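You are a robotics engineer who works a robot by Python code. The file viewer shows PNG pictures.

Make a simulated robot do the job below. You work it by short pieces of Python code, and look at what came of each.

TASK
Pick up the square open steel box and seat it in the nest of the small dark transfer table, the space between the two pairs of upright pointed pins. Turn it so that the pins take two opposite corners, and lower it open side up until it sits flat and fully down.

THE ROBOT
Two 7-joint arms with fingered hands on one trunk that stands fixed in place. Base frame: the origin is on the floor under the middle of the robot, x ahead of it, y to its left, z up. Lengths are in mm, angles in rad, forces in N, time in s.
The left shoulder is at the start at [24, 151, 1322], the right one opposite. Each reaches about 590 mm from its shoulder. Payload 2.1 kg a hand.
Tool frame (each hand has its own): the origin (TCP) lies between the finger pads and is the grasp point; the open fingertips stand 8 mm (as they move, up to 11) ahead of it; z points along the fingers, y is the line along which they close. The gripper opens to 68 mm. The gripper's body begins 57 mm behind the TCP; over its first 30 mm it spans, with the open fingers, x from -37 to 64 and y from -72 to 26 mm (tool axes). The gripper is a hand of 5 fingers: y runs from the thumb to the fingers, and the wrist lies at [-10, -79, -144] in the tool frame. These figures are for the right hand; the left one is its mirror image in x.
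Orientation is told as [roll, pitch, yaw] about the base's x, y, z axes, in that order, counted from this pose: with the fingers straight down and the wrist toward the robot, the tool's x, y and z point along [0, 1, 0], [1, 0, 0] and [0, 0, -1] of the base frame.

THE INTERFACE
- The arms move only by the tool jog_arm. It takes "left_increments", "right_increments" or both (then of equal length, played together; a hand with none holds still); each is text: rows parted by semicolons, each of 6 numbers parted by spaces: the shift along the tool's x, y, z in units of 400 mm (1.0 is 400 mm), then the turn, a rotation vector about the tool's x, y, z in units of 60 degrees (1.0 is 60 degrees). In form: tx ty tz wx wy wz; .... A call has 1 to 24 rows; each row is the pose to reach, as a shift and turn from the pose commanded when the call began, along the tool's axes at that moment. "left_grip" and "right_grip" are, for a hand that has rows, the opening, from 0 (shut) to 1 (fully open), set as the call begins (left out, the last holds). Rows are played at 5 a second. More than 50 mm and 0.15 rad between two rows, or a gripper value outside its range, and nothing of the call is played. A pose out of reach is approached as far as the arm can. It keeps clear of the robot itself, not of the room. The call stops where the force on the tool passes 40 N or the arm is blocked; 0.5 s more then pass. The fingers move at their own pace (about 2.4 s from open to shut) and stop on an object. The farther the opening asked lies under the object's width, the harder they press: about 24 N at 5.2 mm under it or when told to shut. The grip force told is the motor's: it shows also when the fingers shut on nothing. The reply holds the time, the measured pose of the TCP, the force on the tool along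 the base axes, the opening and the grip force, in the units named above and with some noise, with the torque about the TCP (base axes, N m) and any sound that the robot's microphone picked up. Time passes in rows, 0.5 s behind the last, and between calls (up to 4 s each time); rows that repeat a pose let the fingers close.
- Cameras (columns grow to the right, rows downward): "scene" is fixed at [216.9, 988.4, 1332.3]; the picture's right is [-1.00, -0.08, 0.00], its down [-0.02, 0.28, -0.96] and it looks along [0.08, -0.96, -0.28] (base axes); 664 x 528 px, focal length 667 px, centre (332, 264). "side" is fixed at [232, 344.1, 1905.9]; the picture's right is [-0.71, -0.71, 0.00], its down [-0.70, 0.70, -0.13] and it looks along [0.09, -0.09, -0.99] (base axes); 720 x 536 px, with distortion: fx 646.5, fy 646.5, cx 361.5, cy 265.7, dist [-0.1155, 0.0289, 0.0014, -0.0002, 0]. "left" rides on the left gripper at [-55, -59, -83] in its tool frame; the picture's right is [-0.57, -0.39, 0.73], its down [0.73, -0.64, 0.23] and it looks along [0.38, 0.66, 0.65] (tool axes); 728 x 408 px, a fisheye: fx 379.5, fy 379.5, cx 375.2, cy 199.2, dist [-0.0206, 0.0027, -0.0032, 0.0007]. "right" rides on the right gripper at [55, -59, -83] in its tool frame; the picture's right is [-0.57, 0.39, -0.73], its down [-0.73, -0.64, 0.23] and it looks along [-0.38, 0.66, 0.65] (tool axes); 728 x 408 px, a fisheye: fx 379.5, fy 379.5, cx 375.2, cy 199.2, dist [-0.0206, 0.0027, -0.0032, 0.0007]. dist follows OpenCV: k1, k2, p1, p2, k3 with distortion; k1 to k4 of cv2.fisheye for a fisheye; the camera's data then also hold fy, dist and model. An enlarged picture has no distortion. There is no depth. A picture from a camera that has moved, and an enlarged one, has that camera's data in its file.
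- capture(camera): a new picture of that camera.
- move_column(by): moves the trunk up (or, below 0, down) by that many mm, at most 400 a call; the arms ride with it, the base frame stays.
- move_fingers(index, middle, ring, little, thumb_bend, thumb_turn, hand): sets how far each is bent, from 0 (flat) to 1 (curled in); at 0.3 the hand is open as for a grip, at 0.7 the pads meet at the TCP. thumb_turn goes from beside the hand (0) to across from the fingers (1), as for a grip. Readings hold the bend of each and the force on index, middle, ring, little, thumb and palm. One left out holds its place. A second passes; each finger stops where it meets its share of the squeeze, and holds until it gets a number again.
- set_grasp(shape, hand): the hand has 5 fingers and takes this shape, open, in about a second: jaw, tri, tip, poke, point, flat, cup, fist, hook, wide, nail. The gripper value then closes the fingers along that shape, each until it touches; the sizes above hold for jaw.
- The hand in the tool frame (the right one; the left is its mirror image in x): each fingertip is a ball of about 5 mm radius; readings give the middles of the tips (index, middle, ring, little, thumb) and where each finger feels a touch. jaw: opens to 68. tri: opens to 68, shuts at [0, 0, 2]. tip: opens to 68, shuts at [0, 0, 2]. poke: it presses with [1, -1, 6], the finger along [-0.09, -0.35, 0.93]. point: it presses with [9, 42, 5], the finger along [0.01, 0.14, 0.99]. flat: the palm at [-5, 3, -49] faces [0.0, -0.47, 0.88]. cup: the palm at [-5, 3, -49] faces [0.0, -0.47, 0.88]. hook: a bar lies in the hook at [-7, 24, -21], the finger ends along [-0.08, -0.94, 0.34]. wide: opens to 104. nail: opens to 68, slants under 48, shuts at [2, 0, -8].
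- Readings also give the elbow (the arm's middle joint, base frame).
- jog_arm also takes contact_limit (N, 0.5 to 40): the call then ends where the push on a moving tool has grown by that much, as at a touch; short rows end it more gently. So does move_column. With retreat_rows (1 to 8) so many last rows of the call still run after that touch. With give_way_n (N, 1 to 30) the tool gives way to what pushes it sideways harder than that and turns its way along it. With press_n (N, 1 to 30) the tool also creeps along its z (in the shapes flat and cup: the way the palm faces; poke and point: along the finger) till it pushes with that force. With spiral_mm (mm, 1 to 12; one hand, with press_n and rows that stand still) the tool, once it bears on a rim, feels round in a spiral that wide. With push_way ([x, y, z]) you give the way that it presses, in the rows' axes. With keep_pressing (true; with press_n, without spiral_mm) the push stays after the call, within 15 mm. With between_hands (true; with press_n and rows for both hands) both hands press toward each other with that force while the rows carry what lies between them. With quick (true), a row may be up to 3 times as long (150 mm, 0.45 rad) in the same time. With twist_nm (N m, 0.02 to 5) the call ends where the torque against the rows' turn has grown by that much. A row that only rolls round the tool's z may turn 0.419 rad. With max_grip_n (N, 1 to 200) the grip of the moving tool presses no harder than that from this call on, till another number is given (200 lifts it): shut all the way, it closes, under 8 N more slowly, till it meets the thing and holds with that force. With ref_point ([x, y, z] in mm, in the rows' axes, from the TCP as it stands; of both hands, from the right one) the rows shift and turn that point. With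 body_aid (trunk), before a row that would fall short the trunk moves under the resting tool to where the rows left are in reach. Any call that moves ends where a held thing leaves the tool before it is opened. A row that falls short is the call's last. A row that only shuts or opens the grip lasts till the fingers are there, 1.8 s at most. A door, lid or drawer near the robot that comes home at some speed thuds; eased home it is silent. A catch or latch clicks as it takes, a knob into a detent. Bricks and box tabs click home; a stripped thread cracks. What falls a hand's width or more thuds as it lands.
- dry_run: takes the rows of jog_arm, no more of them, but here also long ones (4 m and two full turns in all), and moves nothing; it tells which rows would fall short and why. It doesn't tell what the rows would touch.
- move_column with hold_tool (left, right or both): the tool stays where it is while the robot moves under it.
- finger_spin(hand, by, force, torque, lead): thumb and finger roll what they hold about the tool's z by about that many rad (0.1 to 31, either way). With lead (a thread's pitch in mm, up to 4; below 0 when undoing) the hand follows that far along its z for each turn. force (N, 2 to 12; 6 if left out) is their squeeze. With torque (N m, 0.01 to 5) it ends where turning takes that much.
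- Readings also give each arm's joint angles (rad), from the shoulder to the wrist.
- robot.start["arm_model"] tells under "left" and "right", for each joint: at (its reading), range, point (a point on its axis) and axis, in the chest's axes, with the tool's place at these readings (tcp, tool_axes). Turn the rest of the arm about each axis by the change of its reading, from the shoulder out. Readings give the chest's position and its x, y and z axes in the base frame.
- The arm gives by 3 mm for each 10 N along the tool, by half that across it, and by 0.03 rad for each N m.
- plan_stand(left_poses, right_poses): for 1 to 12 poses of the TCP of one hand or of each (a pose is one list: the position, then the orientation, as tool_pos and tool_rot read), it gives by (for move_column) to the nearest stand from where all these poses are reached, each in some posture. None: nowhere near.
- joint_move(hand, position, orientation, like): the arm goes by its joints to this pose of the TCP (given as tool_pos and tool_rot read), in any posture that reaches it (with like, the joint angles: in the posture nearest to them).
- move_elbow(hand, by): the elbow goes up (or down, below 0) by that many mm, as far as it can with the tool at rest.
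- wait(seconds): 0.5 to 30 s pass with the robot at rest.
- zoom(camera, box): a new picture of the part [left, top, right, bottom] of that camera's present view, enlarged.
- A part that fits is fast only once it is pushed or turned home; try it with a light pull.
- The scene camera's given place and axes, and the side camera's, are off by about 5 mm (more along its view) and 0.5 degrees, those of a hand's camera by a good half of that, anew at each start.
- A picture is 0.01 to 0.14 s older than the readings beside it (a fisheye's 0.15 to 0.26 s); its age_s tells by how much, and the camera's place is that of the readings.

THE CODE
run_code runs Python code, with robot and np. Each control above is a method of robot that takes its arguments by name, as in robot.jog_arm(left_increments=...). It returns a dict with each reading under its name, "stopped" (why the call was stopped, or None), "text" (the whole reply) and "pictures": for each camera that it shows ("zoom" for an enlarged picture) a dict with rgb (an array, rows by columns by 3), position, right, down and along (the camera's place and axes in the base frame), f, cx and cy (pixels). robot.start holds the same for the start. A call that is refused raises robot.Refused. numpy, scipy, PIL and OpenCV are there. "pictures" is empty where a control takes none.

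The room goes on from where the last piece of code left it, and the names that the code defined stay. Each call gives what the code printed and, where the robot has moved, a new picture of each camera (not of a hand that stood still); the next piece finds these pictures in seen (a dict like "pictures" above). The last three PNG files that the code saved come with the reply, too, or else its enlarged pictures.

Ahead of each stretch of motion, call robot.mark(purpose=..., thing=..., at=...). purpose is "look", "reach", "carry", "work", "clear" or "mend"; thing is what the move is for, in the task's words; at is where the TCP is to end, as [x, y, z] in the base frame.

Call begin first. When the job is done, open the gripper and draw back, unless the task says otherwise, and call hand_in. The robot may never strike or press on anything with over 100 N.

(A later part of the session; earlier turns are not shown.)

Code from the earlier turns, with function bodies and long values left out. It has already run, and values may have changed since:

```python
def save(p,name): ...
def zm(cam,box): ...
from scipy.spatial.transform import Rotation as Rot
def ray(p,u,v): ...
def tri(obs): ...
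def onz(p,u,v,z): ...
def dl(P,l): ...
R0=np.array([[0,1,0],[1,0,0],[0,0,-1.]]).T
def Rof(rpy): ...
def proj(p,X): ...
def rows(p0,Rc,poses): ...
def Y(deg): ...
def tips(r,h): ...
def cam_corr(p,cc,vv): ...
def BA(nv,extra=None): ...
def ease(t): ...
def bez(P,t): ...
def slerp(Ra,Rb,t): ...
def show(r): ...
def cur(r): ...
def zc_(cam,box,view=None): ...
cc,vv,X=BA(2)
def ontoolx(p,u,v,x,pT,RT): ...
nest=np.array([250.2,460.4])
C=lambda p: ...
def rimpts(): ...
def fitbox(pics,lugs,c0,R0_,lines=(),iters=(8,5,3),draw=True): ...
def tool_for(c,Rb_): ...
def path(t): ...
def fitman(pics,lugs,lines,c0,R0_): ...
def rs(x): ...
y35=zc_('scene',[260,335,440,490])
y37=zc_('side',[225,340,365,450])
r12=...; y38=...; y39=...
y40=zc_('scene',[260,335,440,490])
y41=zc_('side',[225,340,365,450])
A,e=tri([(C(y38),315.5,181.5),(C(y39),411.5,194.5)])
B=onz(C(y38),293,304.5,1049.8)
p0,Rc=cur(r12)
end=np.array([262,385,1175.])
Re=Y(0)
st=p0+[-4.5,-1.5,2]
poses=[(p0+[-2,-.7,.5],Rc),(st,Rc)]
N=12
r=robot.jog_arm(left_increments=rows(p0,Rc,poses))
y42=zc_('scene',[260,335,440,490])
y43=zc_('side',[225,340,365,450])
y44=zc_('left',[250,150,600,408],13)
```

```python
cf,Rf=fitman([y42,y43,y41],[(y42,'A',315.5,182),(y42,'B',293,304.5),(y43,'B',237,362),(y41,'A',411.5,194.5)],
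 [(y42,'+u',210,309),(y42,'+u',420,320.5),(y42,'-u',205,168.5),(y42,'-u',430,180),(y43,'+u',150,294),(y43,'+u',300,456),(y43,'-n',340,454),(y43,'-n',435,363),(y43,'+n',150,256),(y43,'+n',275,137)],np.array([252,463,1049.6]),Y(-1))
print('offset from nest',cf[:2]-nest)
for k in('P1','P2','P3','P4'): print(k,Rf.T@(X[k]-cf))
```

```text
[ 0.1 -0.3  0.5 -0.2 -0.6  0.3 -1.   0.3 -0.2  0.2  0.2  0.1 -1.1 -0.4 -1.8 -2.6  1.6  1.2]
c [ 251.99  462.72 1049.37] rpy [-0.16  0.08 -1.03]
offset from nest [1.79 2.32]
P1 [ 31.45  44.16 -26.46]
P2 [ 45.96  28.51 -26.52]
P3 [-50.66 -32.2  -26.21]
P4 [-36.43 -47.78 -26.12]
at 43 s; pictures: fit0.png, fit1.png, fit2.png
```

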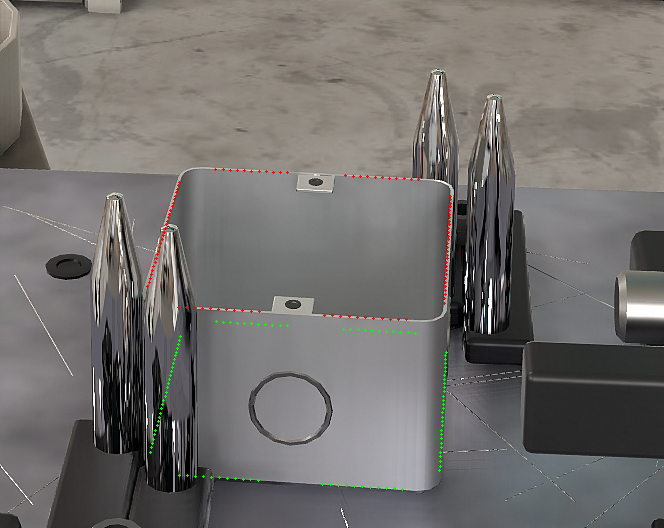

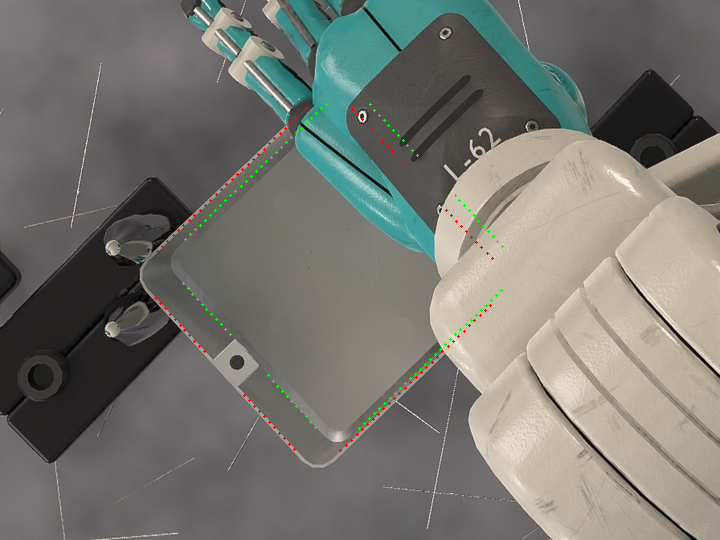

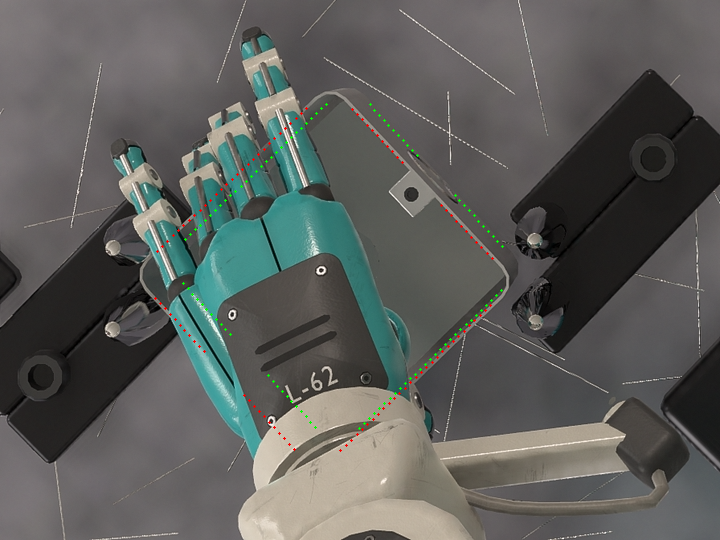

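Request:
hand_in()

```text
Handed in.
```

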